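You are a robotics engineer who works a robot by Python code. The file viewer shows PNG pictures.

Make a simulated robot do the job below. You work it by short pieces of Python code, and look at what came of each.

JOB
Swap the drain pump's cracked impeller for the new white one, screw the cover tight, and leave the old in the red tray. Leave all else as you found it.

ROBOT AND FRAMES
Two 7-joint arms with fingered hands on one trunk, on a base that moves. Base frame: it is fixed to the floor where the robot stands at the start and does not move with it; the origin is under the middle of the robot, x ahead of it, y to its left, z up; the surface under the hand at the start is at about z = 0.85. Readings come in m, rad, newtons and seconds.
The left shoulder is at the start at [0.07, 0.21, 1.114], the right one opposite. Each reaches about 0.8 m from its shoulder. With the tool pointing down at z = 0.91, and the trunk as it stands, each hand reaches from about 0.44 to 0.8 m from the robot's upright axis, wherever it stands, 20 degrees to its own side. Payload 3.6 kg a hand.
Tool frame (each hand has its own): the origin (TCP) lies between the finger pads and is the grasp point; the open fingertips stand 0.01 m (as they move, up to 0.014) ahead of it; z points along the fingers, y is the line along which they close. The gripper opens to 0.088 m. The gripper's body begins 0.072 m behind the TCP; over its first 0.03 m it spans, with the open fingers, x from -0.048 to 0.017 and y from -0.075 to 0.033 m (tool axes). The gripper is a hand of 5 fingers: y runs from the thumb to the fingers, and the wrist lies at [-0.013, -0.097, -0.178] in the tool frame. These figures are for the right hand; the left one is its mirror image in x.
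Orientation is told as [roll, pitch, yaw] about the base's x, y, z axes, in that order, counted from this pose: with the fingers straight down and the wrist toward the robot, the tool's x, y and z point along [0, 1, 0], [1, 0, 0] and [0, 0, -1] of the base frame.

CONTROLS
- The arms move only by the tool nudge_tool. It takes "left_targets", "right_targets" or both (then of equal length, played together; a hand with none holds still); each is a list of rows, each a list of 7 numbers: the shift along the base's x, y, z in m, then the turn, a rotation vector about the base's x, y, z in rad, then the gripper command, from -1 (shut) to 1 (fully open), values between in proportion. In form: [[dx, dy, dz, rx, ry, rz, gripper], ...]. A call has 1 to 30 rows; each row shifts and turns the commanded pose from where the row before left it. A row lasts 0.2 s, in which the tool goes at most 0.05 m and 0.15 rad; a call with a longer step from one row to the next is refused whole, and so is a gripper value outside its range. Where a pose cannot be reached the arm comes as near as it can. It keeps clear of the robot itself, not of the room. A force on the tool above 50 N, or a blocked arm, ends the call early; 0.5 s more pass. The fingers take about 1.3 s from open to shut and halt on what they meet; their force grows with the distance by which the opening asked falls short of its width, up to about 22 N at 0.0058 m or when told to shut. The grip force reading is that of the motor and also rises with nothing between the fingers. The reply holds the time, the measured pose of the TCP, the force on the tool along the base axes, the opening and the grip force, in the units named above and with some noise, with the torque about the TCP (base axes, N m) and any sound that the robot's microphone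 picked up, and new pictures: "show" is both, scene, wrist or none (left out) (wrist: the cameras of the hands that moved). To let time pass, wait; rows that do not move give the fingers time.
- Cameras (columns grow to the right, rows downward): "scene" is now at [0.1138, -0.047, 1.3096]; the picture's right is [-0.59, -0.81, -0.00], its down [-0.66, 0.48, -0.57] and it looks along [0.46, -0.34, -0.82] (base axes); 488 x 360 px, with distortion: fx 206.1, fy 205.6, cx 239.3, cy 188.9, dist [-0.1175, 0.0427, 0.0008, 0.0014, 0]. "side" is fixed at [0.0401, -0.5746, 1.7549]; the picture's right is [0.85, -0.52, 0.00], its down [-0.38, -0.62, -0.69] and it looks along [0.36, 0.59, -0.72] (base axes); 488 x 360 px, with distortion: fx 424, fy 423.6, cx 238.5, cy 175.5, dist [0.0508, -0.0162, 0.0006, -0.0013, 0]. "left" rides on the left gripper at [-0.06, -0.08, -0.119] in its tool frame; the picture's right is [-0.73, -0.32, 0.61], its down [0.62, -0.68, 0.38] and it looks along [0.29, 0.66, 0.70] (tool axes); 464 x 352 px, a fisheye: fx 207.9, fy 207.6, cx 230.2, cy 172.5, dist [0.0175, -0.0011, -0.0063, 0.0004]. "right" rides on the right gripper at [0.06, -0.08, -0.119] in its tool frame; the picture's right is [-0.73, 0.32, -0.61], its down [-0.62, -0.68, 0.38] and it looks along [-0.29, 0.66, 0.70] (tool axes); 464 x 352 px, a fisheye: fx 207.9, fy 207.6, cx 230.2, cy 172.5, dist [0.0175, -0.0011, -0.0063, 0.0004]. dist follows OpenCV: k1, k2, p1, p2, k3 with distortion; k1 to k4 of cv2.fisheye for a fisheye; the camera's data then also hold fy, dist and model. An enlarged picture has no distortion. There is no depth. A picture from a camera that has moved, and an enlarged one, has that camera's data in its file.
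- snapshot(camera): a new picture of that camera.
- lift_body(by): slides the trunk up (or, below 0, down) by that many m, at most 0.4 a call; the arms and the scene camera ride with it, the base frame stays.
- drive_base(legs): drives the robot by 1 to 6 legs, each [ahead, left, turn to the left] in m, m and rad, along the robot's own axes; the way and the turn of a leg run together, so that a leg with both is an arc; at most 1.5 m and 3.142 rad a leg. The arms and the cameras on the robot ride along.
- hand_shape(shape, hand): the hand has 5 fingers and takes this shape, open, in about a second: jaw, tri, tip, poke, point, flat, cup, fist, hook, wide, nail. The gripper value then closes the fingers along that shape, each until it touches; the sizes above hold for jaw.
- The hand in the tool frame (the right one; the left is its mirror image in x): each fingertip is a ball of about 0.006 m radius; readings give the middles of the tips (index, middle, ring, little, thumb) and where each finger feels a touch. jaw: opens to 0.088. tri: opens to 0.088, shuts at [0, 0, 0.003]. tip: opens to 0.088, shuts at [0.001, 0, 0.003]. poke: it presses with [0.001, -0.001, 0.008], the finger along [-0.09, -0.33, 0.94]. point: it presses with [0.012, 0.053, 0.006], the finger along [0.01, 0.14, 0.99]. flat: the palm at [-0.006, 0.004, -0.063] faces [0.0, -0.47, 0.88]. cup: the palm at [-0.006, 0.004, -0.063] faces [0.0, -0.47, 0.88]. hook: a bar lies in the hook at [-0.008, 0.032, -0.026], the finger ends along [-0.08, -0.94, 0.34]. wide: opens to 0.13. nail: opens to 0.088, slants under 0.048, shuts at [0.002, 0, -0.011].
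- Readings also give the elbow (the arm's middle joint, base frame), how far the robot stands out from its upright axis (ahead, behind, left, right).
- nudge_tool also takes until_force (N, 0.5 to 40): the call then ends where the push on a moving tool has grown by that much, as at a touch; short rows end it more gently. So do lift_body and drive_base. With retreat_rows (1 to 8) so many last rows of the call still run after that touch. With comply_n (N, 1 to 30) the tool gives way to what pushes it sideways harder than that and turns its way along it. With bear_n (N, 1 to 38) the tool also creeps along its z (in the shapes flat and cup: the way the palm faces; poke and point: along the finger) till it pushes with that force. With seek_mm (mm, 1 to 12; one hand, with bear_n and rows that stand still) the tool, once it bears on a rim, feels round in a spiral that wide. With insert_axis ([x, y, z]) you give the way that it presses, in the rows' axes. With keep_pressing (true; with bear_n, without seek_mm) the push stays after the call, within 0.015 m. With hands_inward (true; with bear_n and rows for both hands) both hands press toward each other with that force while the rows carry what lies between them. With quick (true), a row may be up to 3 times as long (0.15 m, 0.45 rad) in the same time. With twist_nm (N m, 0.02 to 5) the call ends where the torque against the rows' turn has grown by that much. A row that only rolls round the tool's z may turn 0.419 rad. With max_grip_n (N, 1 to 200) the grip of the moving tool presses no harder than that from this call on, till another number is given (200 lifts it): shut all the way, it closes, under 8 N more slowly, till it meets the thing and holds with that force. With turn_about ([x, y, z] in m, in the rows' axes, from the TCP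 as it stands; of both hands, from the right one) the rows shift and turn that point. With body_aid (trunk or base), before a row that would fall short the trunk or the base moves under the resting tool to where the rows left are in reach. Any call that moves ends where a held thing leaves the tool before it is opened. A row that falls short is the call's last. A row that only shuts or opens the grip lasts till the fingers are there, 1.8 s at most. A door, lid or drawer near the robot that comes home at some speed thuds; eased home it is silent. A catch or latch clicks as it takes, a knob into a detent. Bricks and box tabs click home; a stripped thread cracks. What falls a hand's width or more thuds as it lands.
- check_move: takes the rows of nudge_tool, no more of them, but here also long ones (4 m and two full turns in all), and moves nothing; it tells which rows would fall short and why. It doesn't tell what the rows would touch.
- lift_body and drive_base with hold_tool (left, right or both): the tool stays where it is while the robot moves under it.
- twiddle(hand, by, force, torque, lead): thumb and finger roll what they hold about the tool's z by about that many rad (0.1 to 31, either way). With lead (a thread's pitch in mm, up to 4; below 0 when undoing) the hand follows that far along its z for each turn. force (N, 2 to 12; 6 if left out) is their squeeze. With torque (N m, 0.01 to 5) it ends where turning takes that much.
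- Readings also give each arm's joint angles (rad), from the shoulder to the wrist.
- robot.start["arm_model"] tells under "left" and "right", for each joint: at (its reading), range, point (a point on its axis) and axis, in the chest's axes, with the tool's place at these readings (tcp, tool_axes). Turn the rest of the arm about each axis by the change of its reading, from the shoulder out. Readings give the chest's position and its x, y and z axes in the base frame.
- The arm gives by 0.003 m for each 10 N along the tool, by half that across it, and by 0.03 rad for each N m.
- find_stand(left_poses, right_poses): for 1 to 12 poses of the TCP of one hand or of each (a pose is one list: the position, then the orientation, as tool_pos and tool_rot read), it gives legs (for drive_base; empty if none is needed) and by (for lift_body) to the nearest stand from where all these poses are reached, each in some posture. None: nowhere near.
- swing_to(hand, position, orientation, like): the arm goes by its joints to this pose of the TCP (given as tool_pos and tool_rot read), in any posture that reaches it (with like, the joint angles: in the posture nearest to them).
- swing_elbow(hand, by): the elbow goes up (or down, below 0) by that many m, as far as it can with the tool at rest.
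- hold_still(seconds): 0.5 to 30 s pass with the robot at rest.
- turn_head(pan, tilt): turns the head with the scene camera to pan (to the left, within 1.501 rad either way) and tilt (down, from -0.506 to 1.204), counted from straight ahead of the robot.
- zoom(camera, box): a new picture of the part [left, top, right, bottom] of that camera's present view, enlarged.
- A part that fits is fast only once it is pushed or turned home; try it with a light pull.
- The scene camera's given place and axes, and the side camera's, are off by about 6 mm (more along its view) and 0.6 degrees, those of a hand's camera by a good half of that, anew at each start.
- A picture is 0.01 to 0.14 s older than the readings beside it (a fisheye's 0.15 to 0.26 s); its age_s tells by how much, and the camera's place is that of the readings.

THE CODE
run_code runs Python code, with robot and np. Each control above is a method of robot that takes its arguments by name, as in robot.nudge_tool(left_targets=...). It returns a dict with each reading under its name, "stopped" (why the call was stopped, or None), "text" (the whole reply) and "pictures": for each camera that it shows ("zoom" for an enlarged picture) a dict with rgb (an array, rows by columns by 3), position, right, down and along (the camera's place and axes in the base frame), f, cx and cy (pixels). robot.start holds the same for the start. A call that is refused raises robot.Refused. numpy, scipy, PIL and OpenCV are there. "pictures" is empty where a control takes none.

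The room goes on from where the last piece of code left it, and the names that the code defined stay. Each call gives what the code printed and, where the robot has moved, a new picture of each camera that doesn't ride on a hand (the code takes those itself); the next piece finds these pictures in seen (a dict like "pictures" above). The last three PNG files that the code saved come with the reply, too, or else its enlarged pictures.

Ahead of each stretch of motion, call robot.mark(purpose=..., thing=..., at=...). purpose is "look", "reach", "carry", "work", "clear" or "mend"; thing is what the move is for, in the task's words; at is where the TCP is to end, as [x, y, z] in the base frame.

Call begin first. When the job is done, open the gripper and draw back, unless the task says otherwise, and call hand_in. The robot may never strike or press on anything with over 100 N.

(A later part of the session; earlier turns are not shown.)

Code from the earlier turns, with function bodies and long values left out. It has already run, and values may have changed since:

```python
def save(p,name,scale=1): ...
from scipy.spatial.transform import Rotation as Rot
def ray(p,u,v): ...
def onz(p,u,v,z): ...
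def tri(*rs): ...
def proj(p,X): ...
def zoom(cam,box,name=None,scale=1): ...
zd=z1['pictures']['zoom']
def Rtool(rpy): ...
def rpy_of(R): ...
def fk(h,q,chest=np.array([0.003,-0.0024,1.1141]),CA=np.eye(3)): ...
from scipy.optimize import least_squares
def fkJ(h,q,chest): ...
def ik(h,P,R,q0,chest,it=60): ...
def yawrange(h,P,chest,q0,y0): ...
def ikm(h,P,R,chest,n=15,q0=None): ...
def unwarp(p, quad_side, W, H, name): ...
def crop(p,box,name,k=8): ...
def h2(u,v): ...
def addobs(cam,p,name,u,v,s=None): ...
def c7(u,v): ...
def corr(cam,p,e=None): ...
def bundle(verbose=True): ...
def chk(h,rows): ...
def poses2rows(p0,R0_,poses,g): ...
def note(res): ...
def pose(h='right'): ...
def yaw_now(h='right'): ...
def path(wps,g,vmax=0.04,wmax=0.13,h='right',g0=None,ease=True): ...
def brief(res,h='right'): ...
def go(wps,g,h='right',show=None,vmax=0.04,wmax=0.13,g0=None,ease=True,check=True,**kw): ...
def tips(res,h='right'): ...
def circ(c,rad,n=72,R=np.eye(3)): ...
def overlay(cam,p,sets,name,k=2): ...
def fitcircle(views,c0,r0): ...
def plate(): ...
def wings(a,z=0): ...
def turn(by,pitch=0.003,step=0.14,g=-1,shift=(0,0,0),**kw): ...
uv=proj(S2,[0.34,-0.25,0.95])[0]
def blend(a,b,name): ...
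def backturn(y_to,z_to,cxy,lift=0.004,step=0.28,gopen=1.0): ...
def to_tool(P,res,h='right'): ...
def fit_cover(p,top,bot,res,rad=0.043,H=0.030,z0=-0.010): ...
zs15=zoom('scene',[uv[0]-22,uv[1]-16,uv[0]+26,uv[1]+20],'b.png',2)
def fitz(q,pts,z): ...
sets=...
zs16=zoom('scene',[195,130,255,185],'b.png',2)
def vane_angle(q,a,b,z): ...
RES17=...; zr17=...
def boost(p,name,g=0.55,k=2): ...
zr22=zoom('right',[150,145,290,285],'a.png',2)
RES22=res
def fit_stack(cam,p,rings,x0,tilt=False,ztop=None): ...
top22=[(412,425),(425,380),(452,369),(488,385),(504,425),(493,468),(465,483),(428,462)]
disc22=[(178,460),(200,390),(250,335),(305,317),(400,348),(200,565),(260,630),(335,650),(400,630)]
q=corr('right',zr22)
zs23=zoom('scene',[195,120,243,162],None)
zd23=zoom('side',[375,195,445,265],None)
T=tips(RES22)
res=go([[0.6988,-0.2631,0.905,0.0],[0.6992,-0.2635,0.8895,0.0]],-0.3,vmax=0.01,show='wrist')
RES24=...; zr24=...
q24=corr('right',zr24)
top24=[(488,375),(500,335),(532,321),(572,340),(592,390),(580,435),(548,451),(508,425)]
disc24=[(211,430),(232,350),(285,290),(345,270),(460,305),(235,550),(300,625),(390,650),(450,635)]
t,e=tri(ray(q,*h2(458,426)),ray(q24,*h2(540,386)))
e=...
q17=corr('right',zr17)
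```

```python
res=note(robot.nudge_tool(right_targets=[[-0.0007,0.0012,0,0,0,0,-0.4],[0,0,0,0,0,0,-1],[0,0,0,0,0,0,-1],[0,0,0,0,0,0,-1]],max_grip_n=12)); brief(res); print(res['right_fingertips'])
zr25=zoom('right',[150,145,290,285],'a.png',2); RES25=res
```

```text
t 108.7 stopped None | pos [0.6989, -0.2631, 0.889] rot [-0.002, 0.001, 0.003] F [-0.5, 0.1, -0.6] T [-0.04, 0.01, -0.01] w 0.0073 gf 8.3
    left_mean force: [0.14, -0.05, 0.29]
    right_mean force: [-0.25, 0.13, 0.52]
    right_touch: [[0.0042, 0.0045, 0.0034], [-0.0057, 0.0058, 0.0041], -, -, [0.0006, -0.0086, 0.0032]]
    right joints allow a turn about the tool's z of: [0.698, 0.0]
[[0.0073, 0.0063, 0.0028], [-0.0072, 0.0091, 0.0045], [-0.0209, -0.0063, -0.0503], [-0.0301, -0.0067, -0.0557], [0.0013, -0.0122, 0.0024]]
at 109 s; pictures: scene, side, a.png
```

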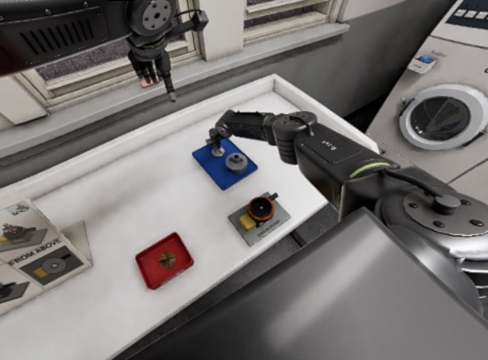

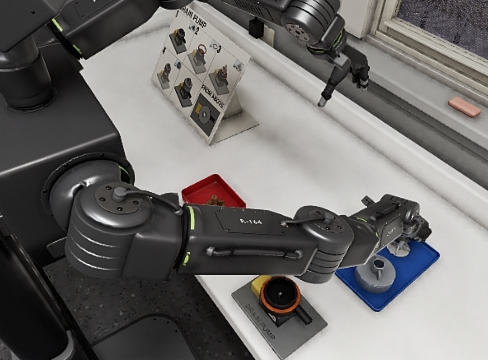

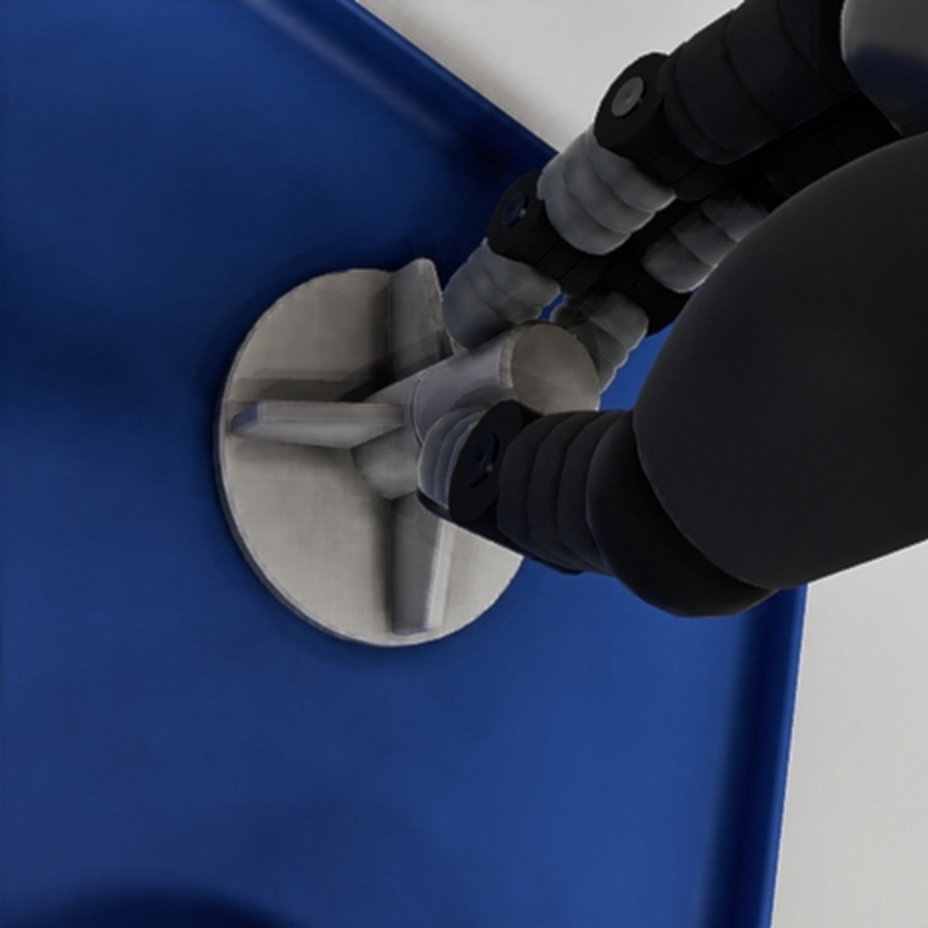

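```python
robot.mark(purpose='carry',thing='new white impeller',at=[0.3468,-0.2415,0.951])
res=go([[0.697,-0.263,0.925,0.0],[0.65,-0.258,0.985,0.15],[0.50,-0.25,1.015,0.7],[0.37,-0.243,1.005,1.14],[0.3468,-0.2415,0.983,1.18]],-1,vmax=0.035,wmax=0.12,show='wrist')
print(res['right_fingertips'],res['right_joint angles'])
zr26=zoom('right',[150,145,290,285],'a.png',2); RES26=res
zs26=zoom('scene',[uv[0]-20,uv[1]-20,uv[0]+28,uv[1]+16],'b.png',2)
zd26=zoom('side',[250,255,320,315],'c.png',2)
```

```text
t 113.1 stopped None | pos [0.3448, -0.2394, 0.983] rot [0.003, -0.003, 1.178] F [0.8, 1.1, -0.2] T [-0.02, 0.01, 0.01] w 0.0072 gf 8.9
    right_touch: [[0.0031, 0.0052, 0.0027], [-0.007, 0.0059, 0.0041], -, -, [-0.0011, -0.0081, 0.0018]]
    right joints allow a turn about the tool's z of: [0.175, -3.491]
[[0.0073, 0.0063, 0.0028], [-0.0082, 0.0092, 0.0044], [-0.0207, -0.0046, -0.0551], [-0.0306, -0.0046, -0.0596], [-0.0008, -0.012, 0.0021]] [1.278, 1.464, -1.854, 2.225, 1.546, -0.555, -0.586]
at 113 s; pictures: scene, side, a.png, b.png, c.png
```

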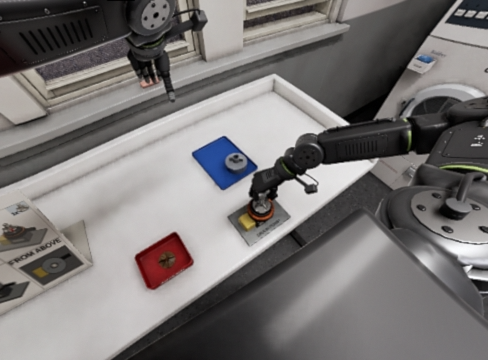

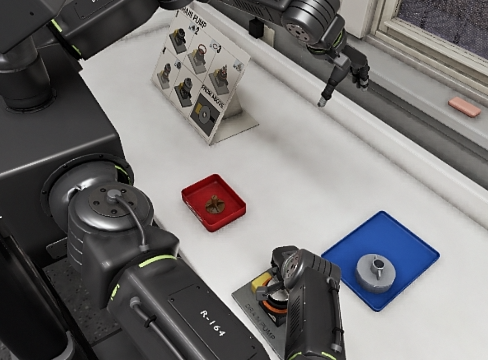

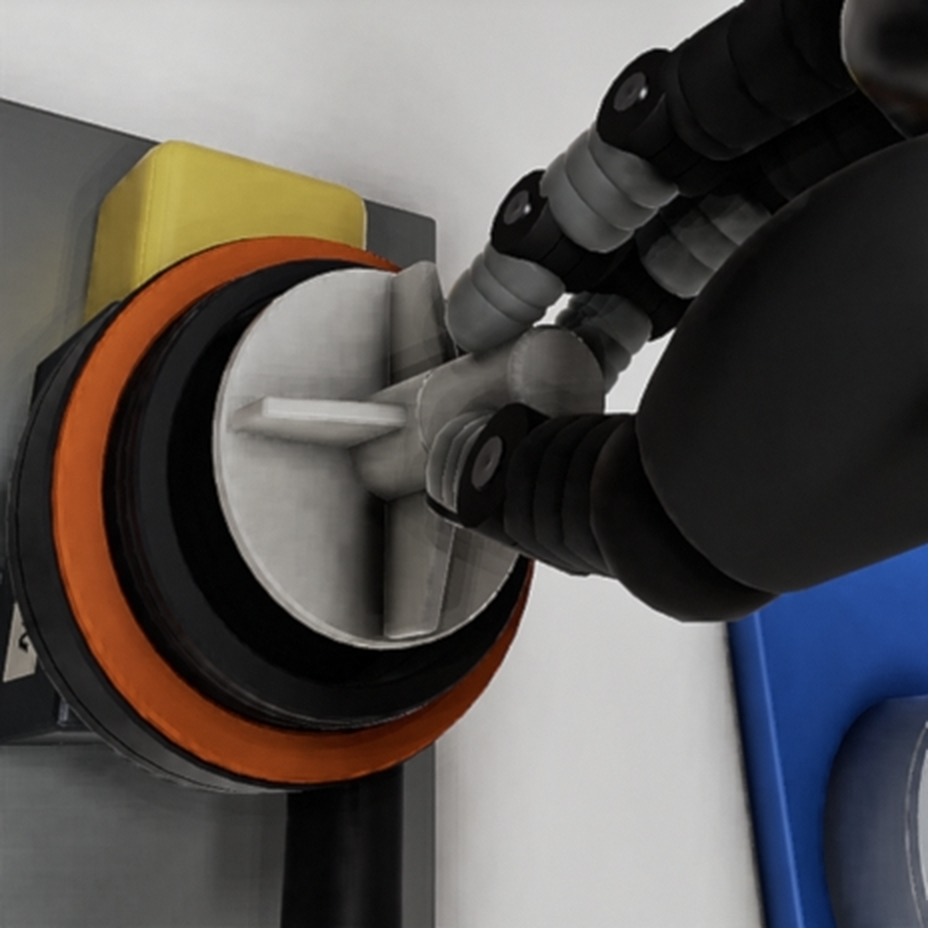

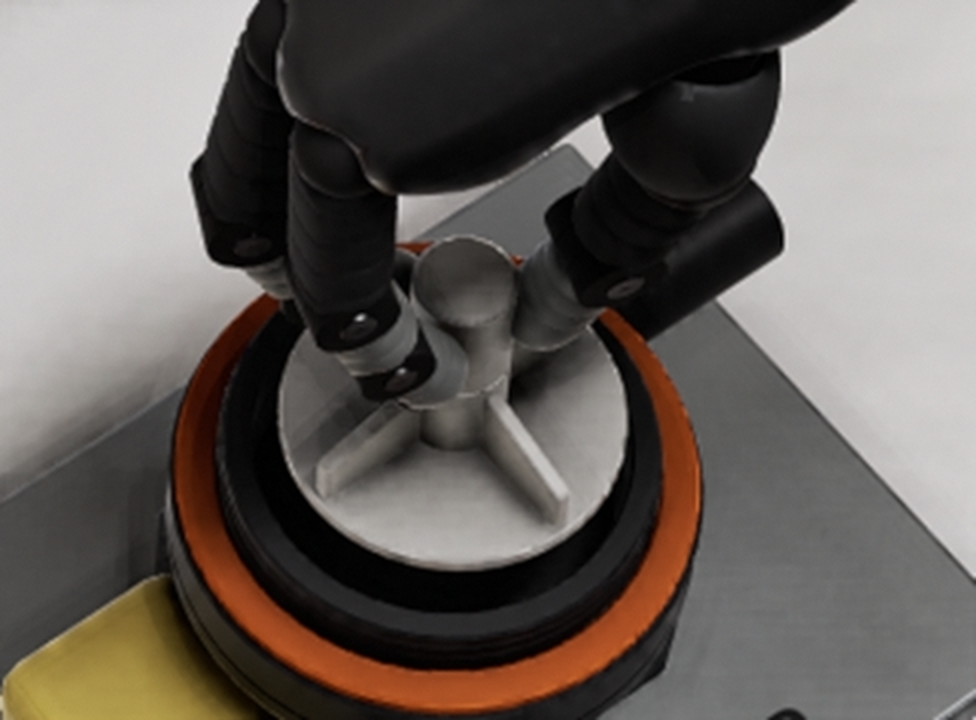

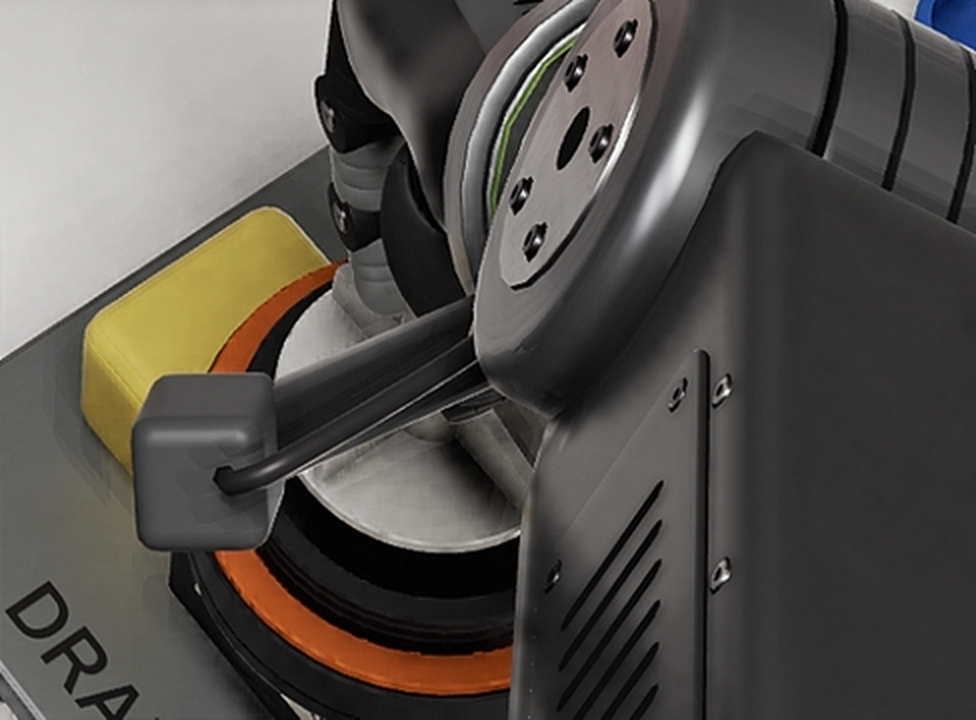

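```python
HC=np.array([0.3465,-0.2416])
def ringres(q,pts,c,n,rad,sh):
    out=[]
    for u,v in pts:
        o,dr=ray(q,*h2(u,v)); o=o+sh[0]*q['right']+sh[1]*q['down']
        P=o+dr*((c-o)@n)/(dr@n); out.append(np.linalg.norm(P-c)-rad)
    return out
def relfit(views,x0,H=0.036):
    Z=np.array([0,0,1.])
    def f(x):
        c=x[:3]; n=Rot.from_rotvec([x[3],x[4],0]).apply(Z); out=[]
        for i,(cam,p,d) in enumerate(views):
            q=corr(cam,p); sh=x[10+2*i:12+2*i]
            out+=ringres(q,d.get('seal',[]),np.r_[HC,0.930],Z,x[6],sh)
            out+=ringres(q,d.get('neck',[]),np.r_[HC,0.940],Z,x[7],sh)
            out+=ringres(q,d.get('disc',[]),c,n,x[5],sh)
            out+=ringres(q,d.get('top',[]),c+n*x[9],n,x[8],sh)
        return np.r_[out,(x[9]-H)*0.5,x[3:5]*1e-3]
    s=least_squares(f,np.r_[x0,0,0,0.027,0.0423,0.030,0.008,H,np.zeros(2*len(views))])
    x=s.x; print('disc c',x[:3],'off',x[:2]-HC,'tilt',x[3:5],'radii',x[5:10],'shifts',x[10:],'max',np.abs(s.fun).max(),'rms',s.fun.std())
    return x
V26=[('scene',zs26,dict(disc=[(278,420),(628,405),(460,563),(330,518),(590,505),(300,335),(610,345)],
        seal=[(175,460),(701,480),(460,713),(255,645),(640,630),(260,300),(650,350)],neck=[(254,440),(638,440),(450,610),(310,560),(590,555)],top=[(414,281),(517,281),(465,235),(465,327)])),
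     ('right',zr26,dict(disc=[(220,440),(245,335),(300,285),(355,268),(250,565),(320,630),(400,642),(470,620),(515,565)],
        seal=[(52,490),(90,355),(190,260),(290,237),(390,260),(85,635),(180,745),(300,783),(420,748),(500,665),(530,590)],neck=[(167,480),(195,365),(250,305),(210,600),(290,670),(380,682),(460,645)],top=[(508,375),(520,338),(550,325),(588,348),(606,395)])),
     ('side',zd26,dict(disc=[(278,370),(300,315),(310,490),(380,535),(450,548),(520,535)],seal=[(210,365),(260,297),(340,263),(215,550),(290,640),(400,685),(510,690)]))]
x=relfit(V26,[0.346,-0.241,0.953])
def show_fit(views,x,names):
    for i,((cam,p,d),nm) in enumerate(zip(views,names)):
        q=corr(cam,p); s=-(x[10+2*i]*q['right']+x[11+2*i]*q['down']); Rn=Rot.from_rotvec([x[3],x[4],0]).as_matrix()
        overlay(cam,p,[circ(np.r_[HC,0.93],x[6])+s,circ(np.r_[HC,0.94],x[7])+s,circ(x[:3],x[5],R=Rn)+s,circ(x[:3]+Rn[:,2]*x[9],x[8],24,R=Rn)+s],nm)
show_fit(V26,x,['a.png','b.png','c.png'])
qq=corr('right',zr26); print('vane',vane_angle(qq,(425,264),(430,631),x[2]+0.009))
qq=corr('scene',zs26); a=onz(qq,*h2(322,465),x[2]+0.009); b=onz(qq,*h2(565,497),x[2]+0.009); d=a-b; print('vane scene',np.degrees(np.arctan2(d[1],d[0]))+45)
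```

```text
disc c [ 0.3446 -0.2413  0.9525] off [-0.0019  0.0003] tilt [0.0039 0.0514] radii [0.0271 0.0421 0.0301 0.008  0.0367] shifts [ 0.0004  0.0002 -0.001   0.0008  0.0001  0.0003] max 0.001280212351627931 rms 0.00042204189096802105
vane 95.32813484467628
vane scene 95.82090117752468
at 113 s; pictures: a.png, b.png, c.png
```

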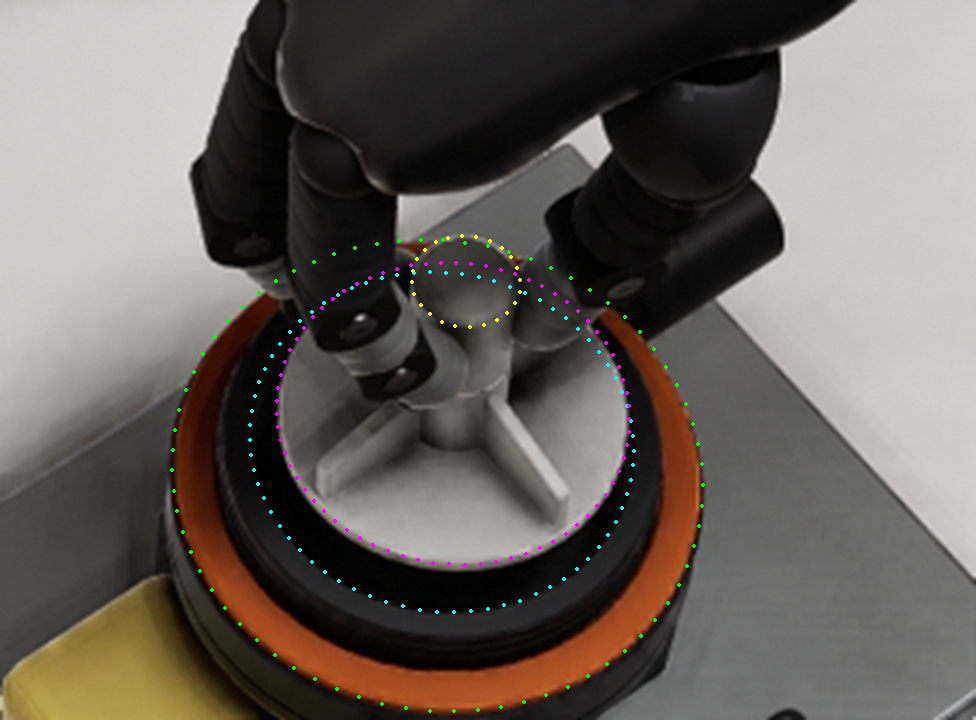

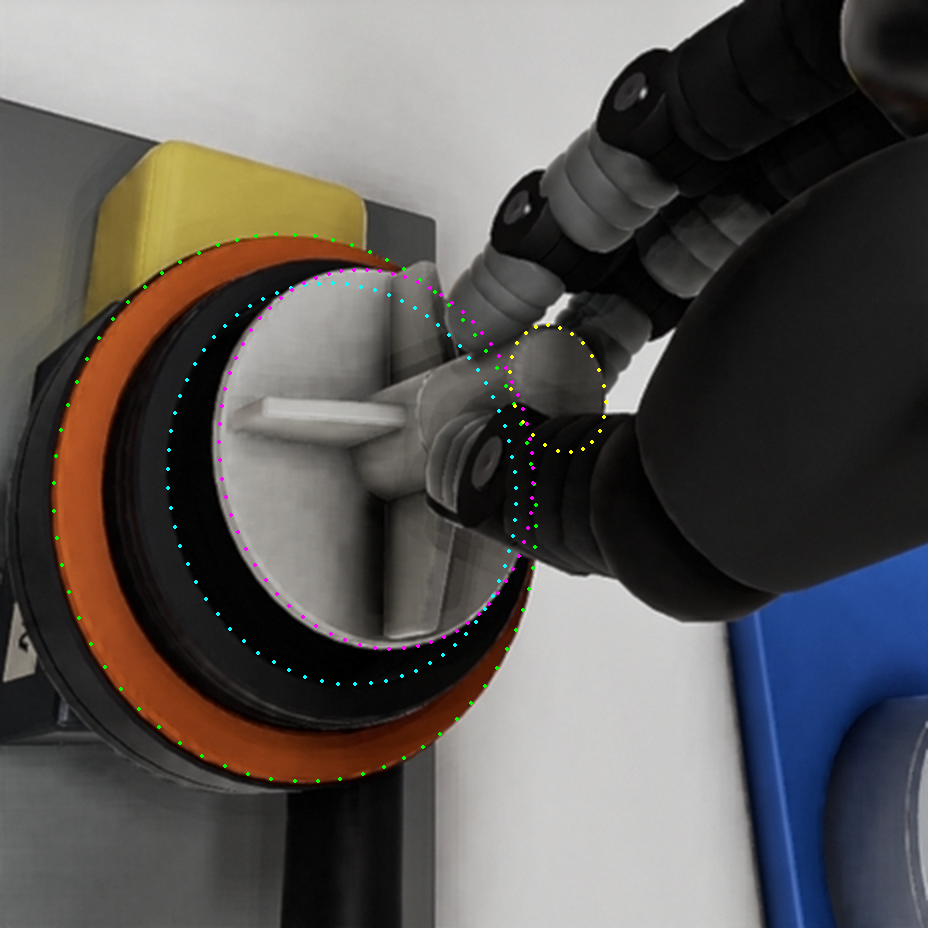

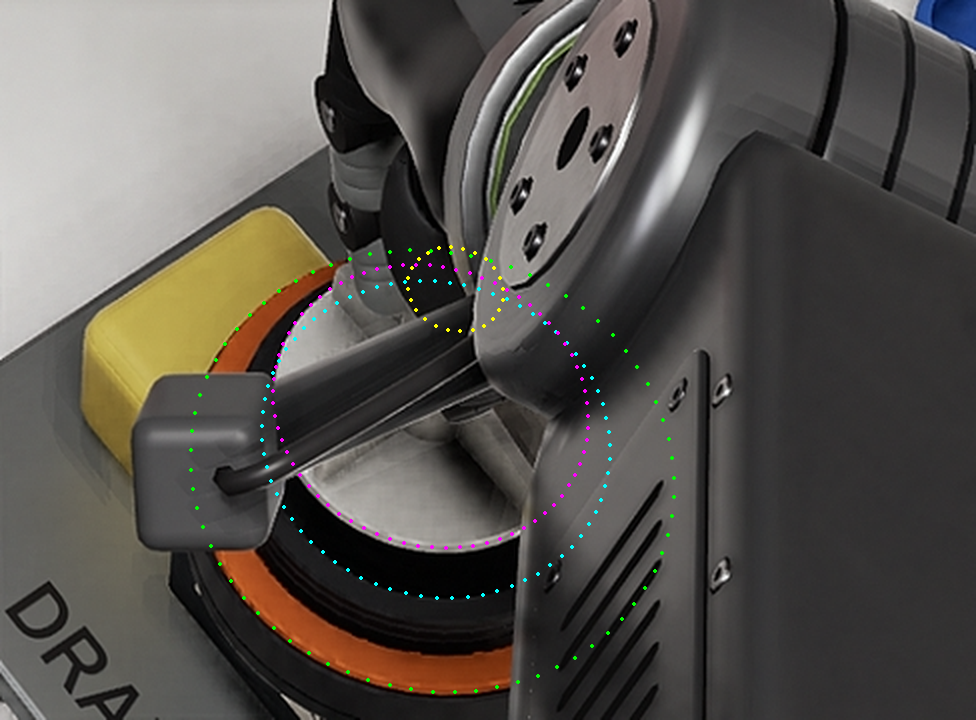

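```python
ab=[-0.0005,-0.0005,-0.032]
rows=[[0.0009,-0.00015,-0.003,0,-0.02,0,-1]]*2+[[0,0,-0.004,0,0,0,-1]]*2+[[0,0,-0.0025,0,0,0,-1]]
res=note(robot.nudge_tool(right_targets=rows,turn_about=ab,until_force=3,show='wrist')); brief(res)
zr27=zoom('right',[150,145,290,285],'a.png',2); RES27=res
zs27=zoom('scene',[uv[0]-20,uv[1]-20,uv[0]+28,uv[1]+16],'b.png',2)
zd27=zoom('side',[250,255,320,315],'c.png',2)
```

```text
t 114.6 stopped None | pos [0.3468, -0.2424, 0.9665] rot [-0.034, -0.013, 1.181] F [-0.3, -0.3, 0.1] T [0.01, -0.01, 0.0] w 0.0073 gf 7.7
    right_touch: [[0.0045, 0.0052, 0.0031], [-0.0072, 0.0054, 0.0044], -, -, [-0.0007, -0.0082, 0.0024]]
    right joints allow a turn about the tool's z of: [0.0, -3.491]
at 115 s; pictures: scene, side, a.png, b.png, c.png
```

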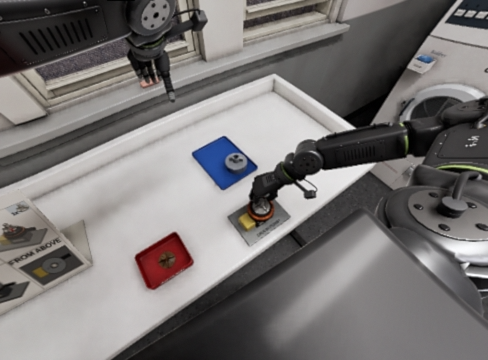

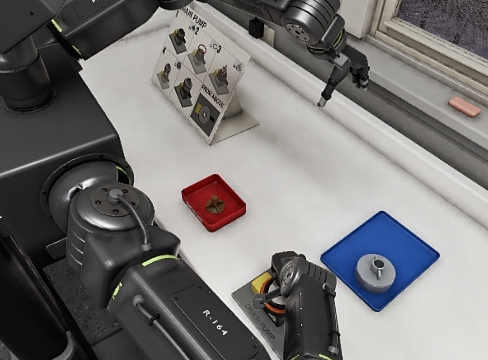

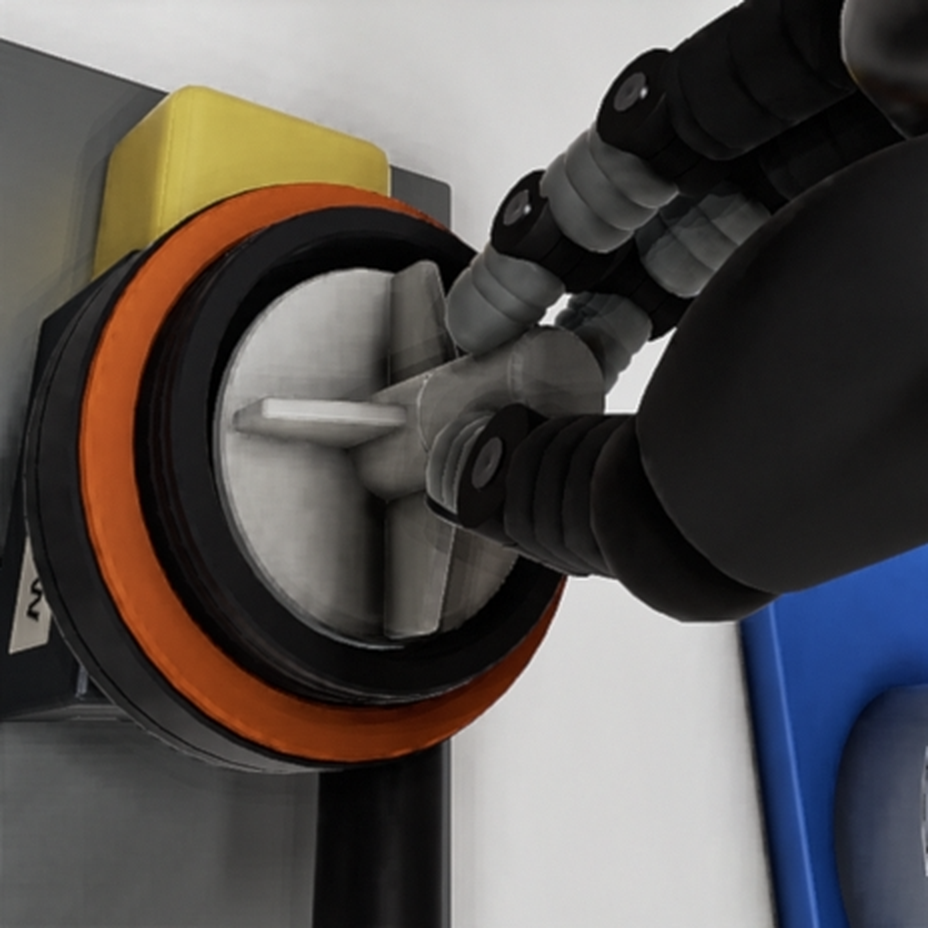

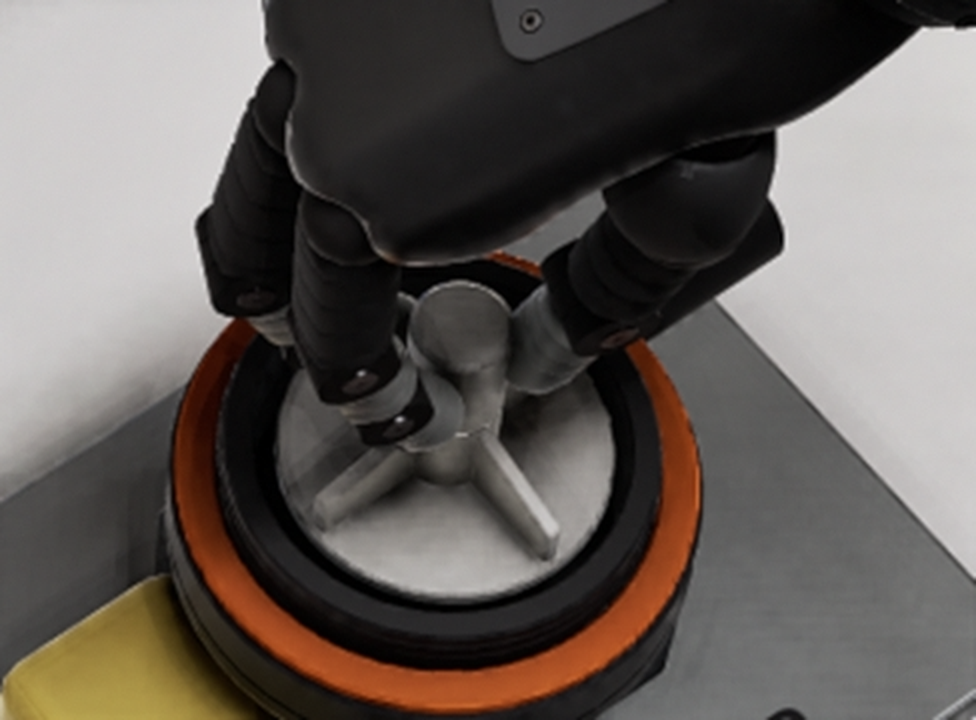

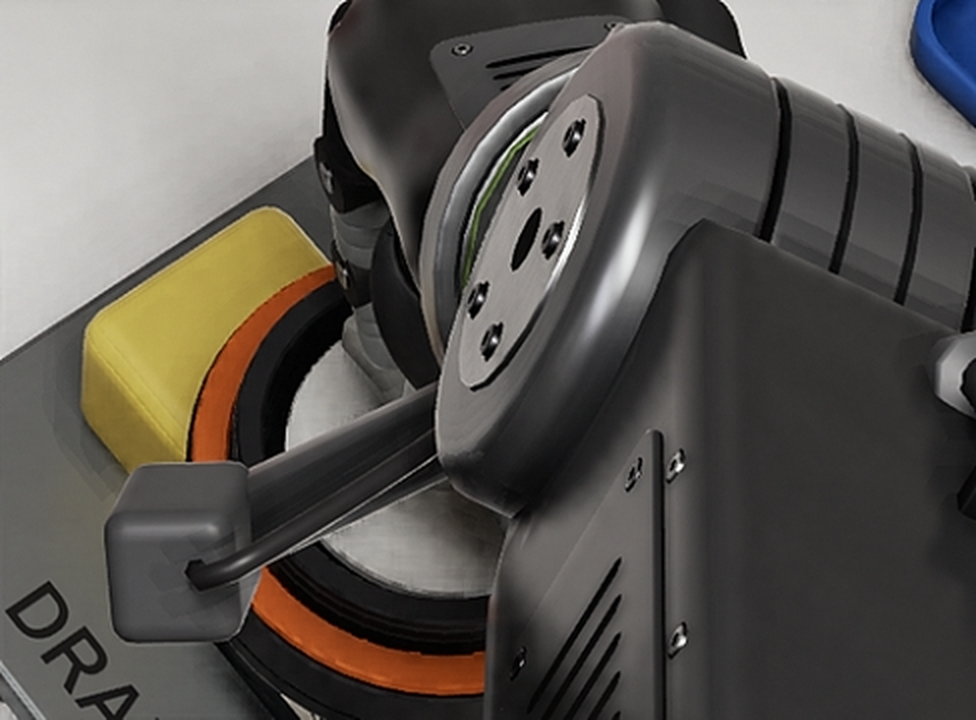

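```python
V27=[('scene',zs27,dict(disc=[(276,450),(615,445),(460,595),(325,550),(585,530),(295,378),(598,385)],
        seal=V26[0][2]['seal'],neck=V26[0][2]['neck'],top=[(411,327),(511,327),(461,281),(461,372)])),
     ('right',zr27,dict(disc=V26[1][2]['disc'],top=V26[1][2]['top'],
        seal=[(80,450),(115,315),(210,208),(310,183),(410,208),(115,610),(205,715),(340,762),(450,735),(530,660),(562,590)],neck=[(210,440),(235,315),(290,255),(360,232),(430,243),(245,565),(320,635),(400,652)])),
     ('side',zd27,dict(disc=[(286,440),(300,385),(335,345),(340,550),(400,585),(460,592)],seal=V26[2][2]['seal']))]
x=relfit(V27,[0.346,-0.241,0.936]); show_fit(V27,x,['a.png','b.png','c.png'])
qq=corr('right',zr27); print('vane',vane_angle(qq,(425,264),(430,631),x[2]+0.009))
```

```text
disc c [ 0.3471 -0.243   0.9365] off [ 0.0006 -0.0014] tilt [-0.0057  0.0109] radii [0.0269 0.0421 0.03   0.0078 0.0368] shifts [ 0.0004 -0.0001 -0.0006 -0.0002  0.0002  0.0005] max 0.0011013404163915802 rms 0.0004332143918981695
vane 95.77384721659996
at 115 s; pictures: a.png, b.png, c.png
```

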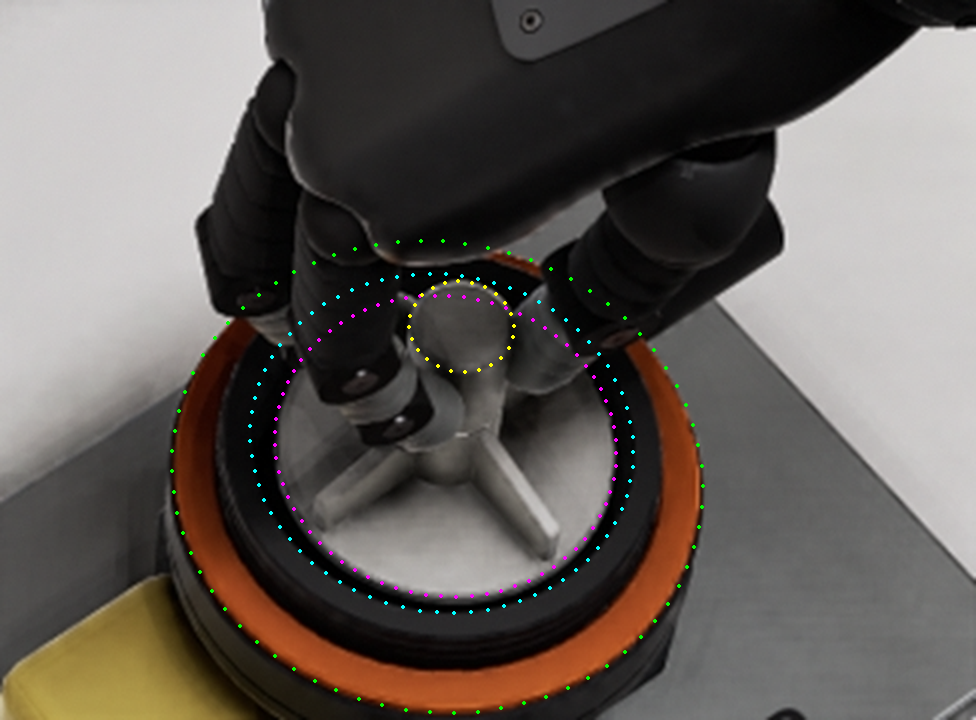

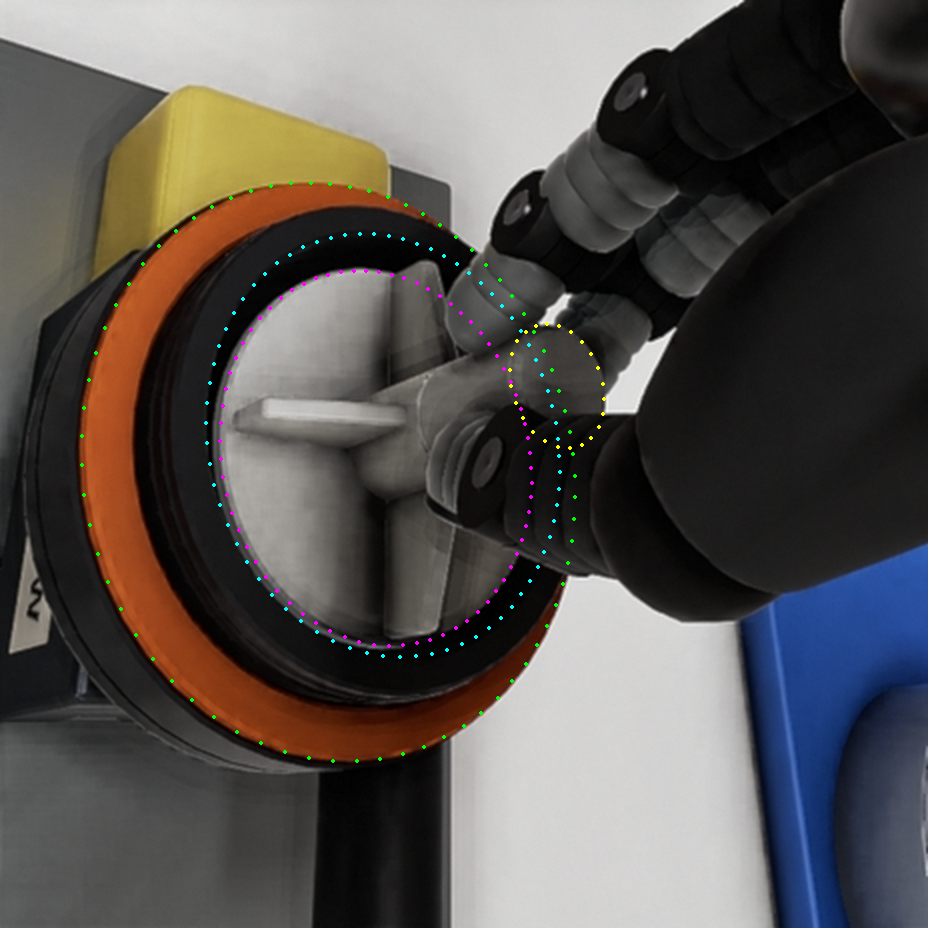

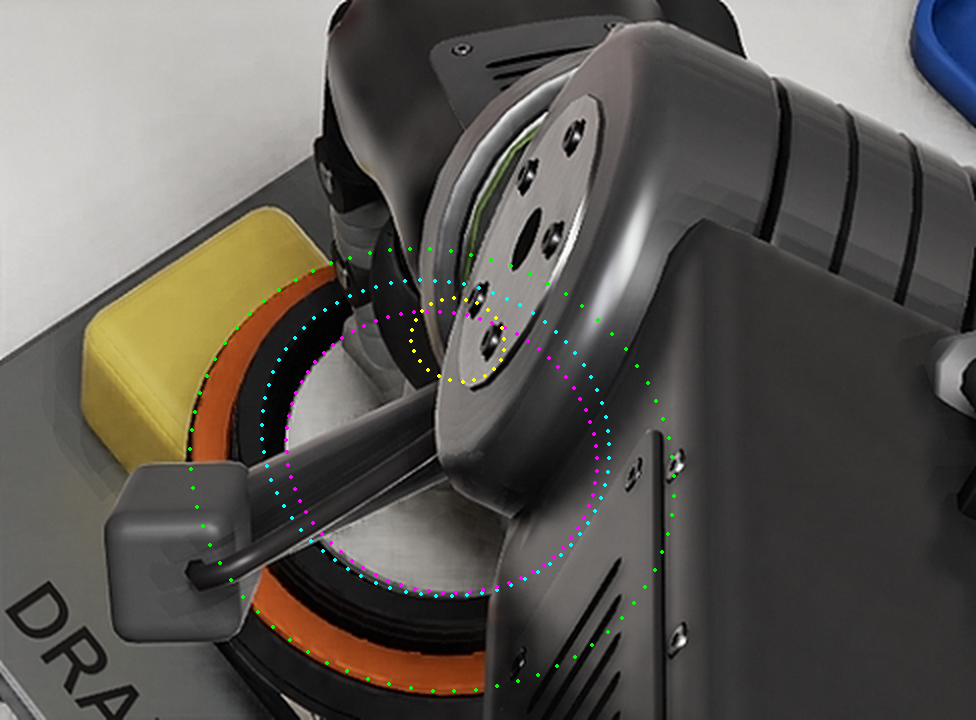

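```python
robot.mark(purpose='work',thing='push the new impeller onto the shaft',at=[0.3465,-0.2412,0.951])
rows=[[-0.0003,0.0009,-0.0005,0,0,0,-1],[-0.0001,0.0004,-0.001,0,0,0,-1]]+[[0,0,-0.0012,0,0,0,-1]]*16
res=note(robot.nudge_tool(right_targets=rows,until_force=5,show='wrist')); brief(res); print(res['right_fingertips'])
zr28=zoom('right',[150,145,290,285],'a.png',2); RES28=res
zs28=zoom('scene',[uv[0]-20,uv[1]-20,uv[0]+28,uv[1]+16],'b.png',2)
```

```text
t 118.9 stopped stopped in row 18 (right hand): the force on the tool changed by as much as was asked; the commanded pose now lies on the row's line, as far along as the tool got | pos [0.3477, -0.242, 0.9487] rot [-0.034, -0.013, 1.181] F [2.3, 0.1, 0.9] T [0.0, -0.03, 0.01] w 0.0069 gf 11.9
    right_touch: [[0.0043, 0.0038, 0.0028], [-0.0033, 0.006, 0.0045], -, -, [0.0004, -0.0091, 0.0021]]
    right joints allow a turn about the tool's z of: [0.0, -3.491]
    stopped in row 18 (right hand): the force on the tool changed by as much as was asked; the commanded pose now lies on the row's line, as far along as the tool got
[[0.0068, 0.0061, 0.003], [-0.0048, 0.0087, 0.0032], [-0.0207, -0.0046, -0.0551], [-0.0306, -0.0046, -0.0596], [-0.0005, -0.0124, 0.0021]]
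at 119 s; pictures: scene, side, a.png, b.png
```

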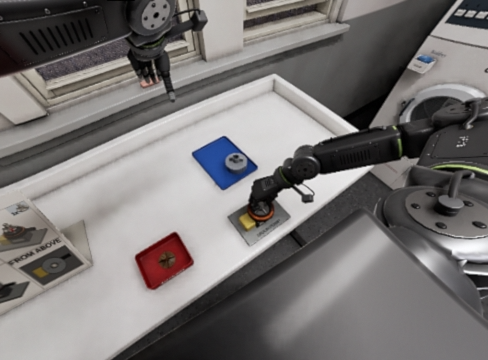

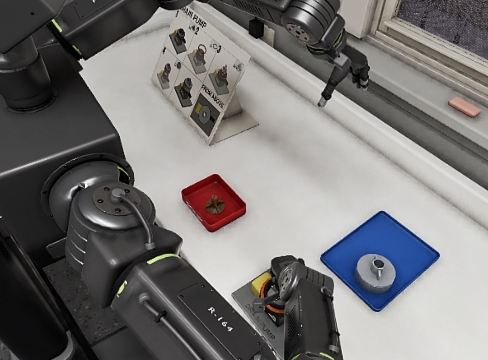

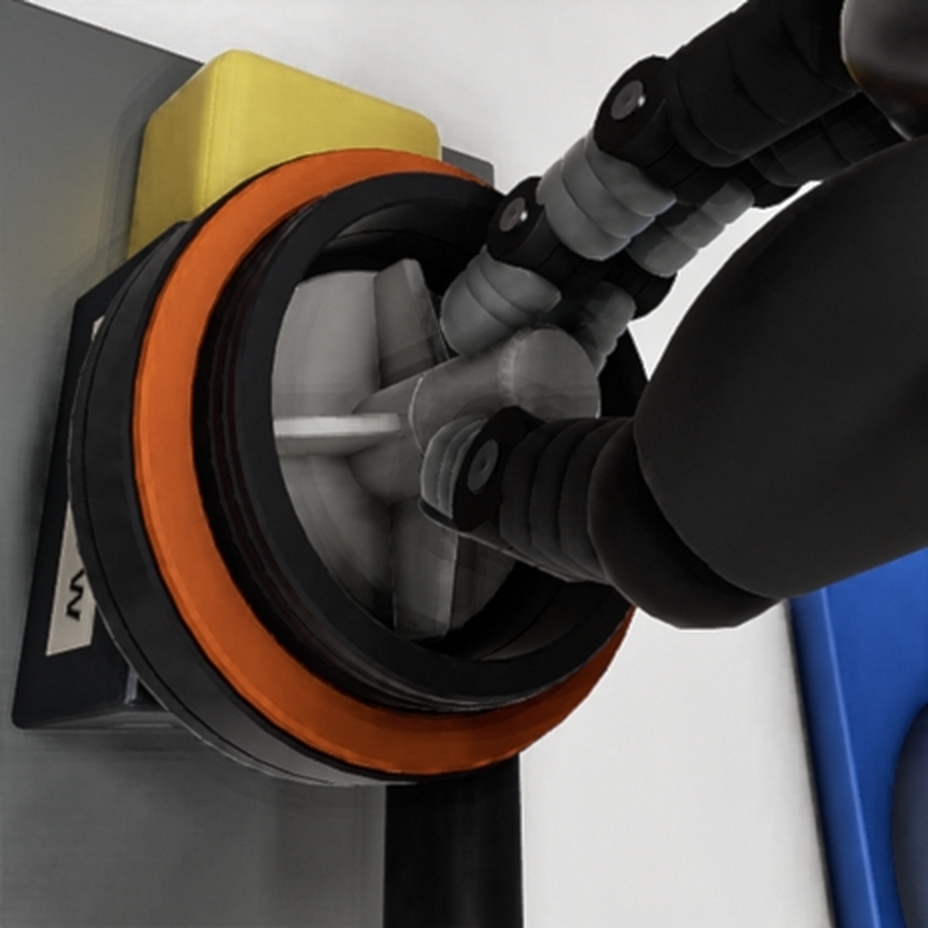

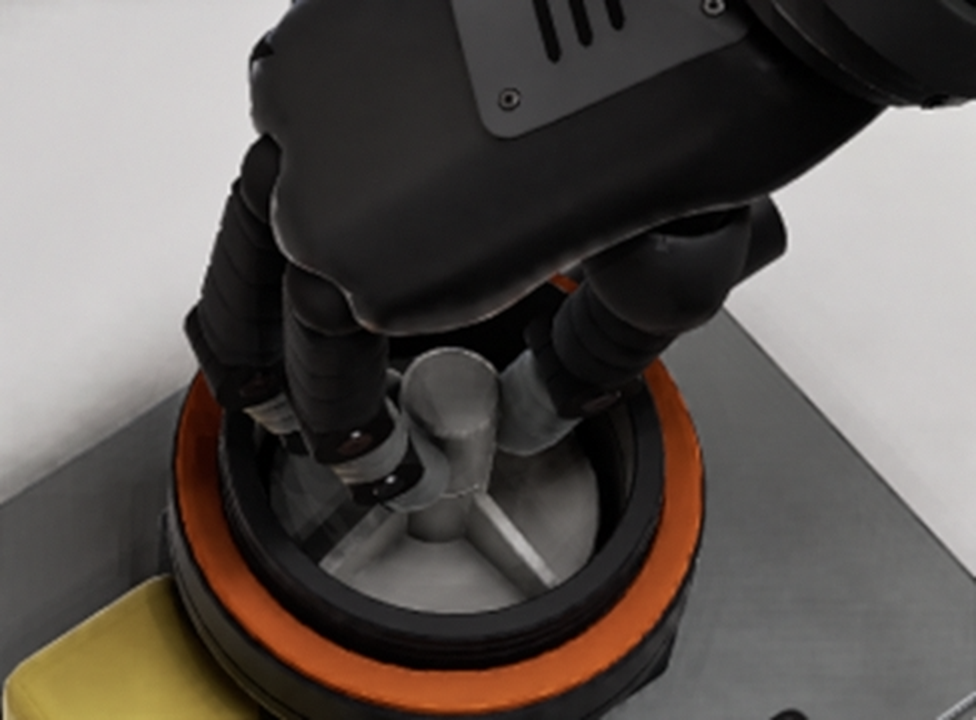

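```python
res=note(robot.nudge_tool(right_targets=[[0,0,0,0,0,0,-1]]*8,bear_n=10,show='wrist')); brief(res); print(res['right_fingertips'])
zr29=zoom('right',[150,145,290,285],'a.png',2); RES29=res
zs29=zoom('scene',[uv[0]-20,uv[1]-20,uv[0]+28,uv[1]+16],'b.png',2)
```

```text
t 120.7 stopped None | pos [0.3483, -0.2392, 0.947] rot [-0.038, -0.015, 1.179] F [3.8, -2.4, 8.9] T [0.01, 0.0, 0.03] w 0.0082 gf 11.6
    left_mean force: [0.02, 0.16, 0.14]
    right_mean force: [3.38, -0.66, 7.85]
    right_touch: [[0.0047, 0.0027, 0.0024], [-0.0029, 0.0064, 0.0043], -, -, [0.0013, -0.01, 0.0031]]
    right joints allow a turn about the tool's z of: [0.0, -3.491]
[[0.0083, 0.0059, 0.0019], [-0.0048, 0.0087, 0.0032], [-0.0207, -0.0046, -0.0551], [-0.0306, -0.0046, -0.0596], [0.001, -0.0128, 0.0035]]
at 121 s; pictures: scene, side, a.png, b.png
```

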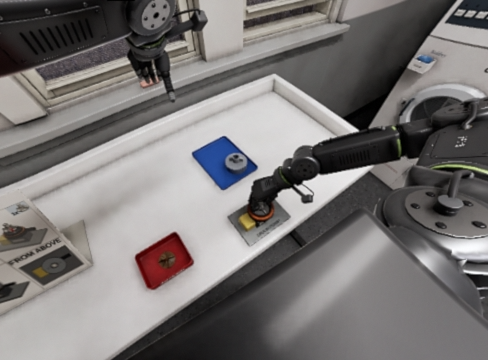

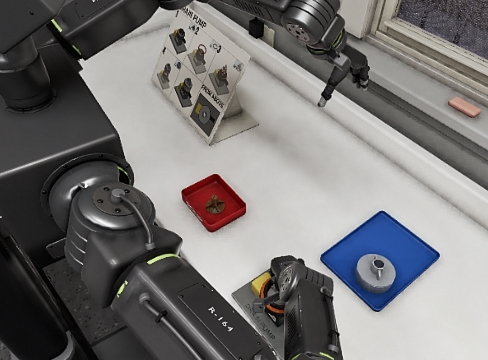

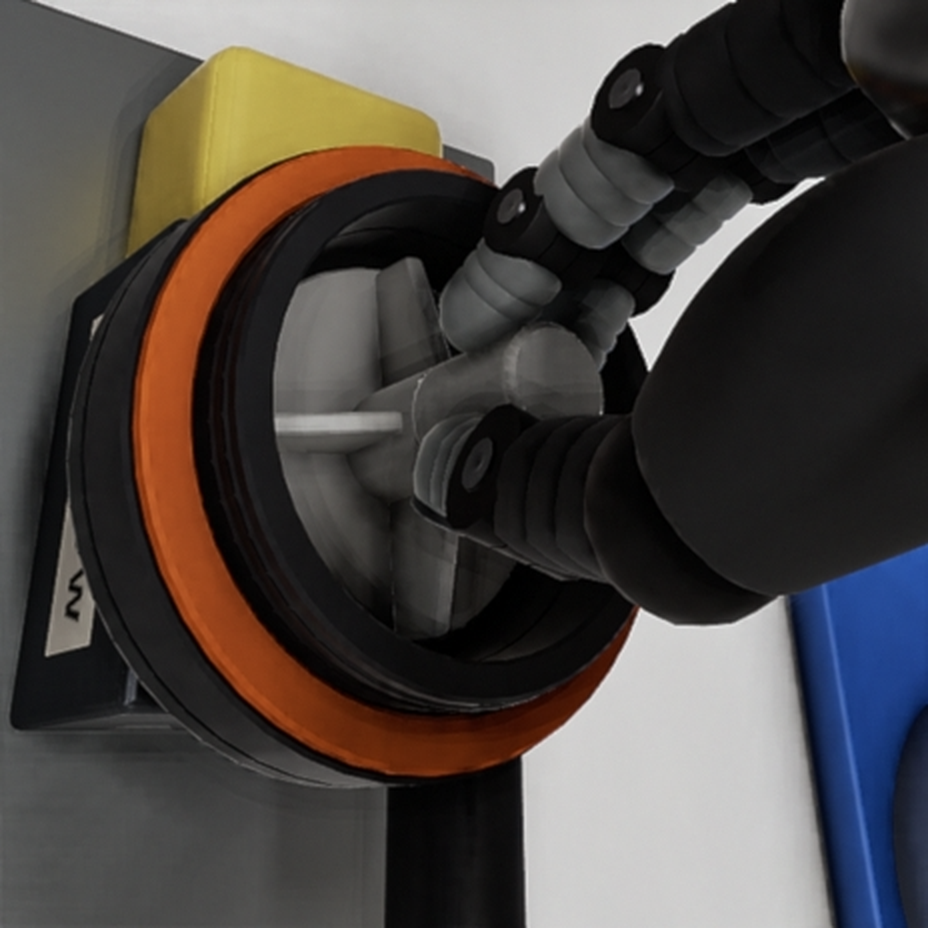

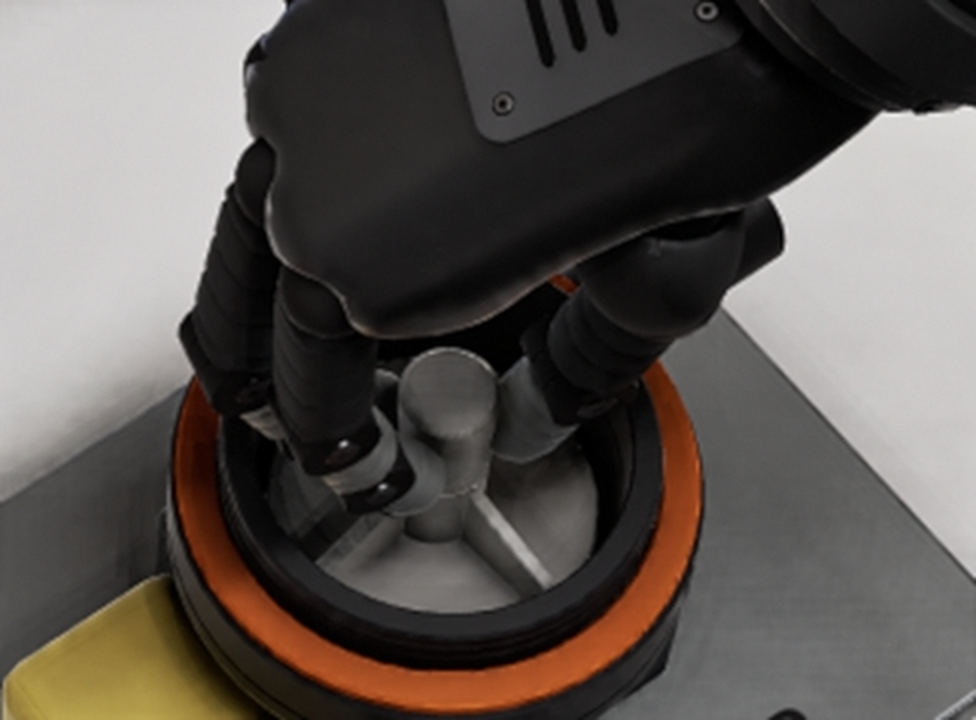

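```python
def relz(p,seal,neck,top):
    q=corr('scene',p)
    c=0.5*(fitz(q,seal,0.930)[:2]+fitz(q,neck,0.940)[:2])
    zz=np.arange(0.945,0.965,0.0002); F_=np.array([fitz(q,top,z) for z in zz]); d=np.linalg.norm(F_[:,:2]-c,axis=1); i=np.argmin(d); return round(zz[i],4),d[i]
print('old',relz(zs15,sets['seal out'],sets['neck in'],sets['stem top']))
print('new',relz(zs29,V26[0][2]['seal'],V26[0][2]['neck'],[(398,394),(496,394),(447,348),(447,439)]))
robot.mark(purpose='work',thing='check the new impeller with a light pull',at=[0.3483,-0.2395,0.9495])
res=note(robot.nudge_tool(right_targets=[[0.0002,0,0.0008,0,0,0,-1]]*4+[[0,0,0,0,0,0,-1]]*3)); brief(res)
```

```text
old (np.float64(0.9558), np.float64(0.00029807185343363687))
new (np.float64(0.9548), np.float64(0.0004213096726609761))
t 122.4 stopped None | pos [0.3471, -0.24, 0.9471] rot [-0.033, -0.014, 1.18] F [0.0, -3.1, 3.8] T [-0.01, -0.03, 0.0] w 0.0072 gf 12.2
    left_mean force: [0.08, 0.4, -0.02]
    right_mean force: [0.75, -2.29, 3.38]
    right_touch: [[0.0057, 0.0037, 0.0029], [-0.0065, 0.0057, 0.0048], -, -, [0.0011, -0.0082, 0.002]]
    right joints allow a turn about the tool's z of: [0.0, -3.491]
at 122 s; pictures: scene, side
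```

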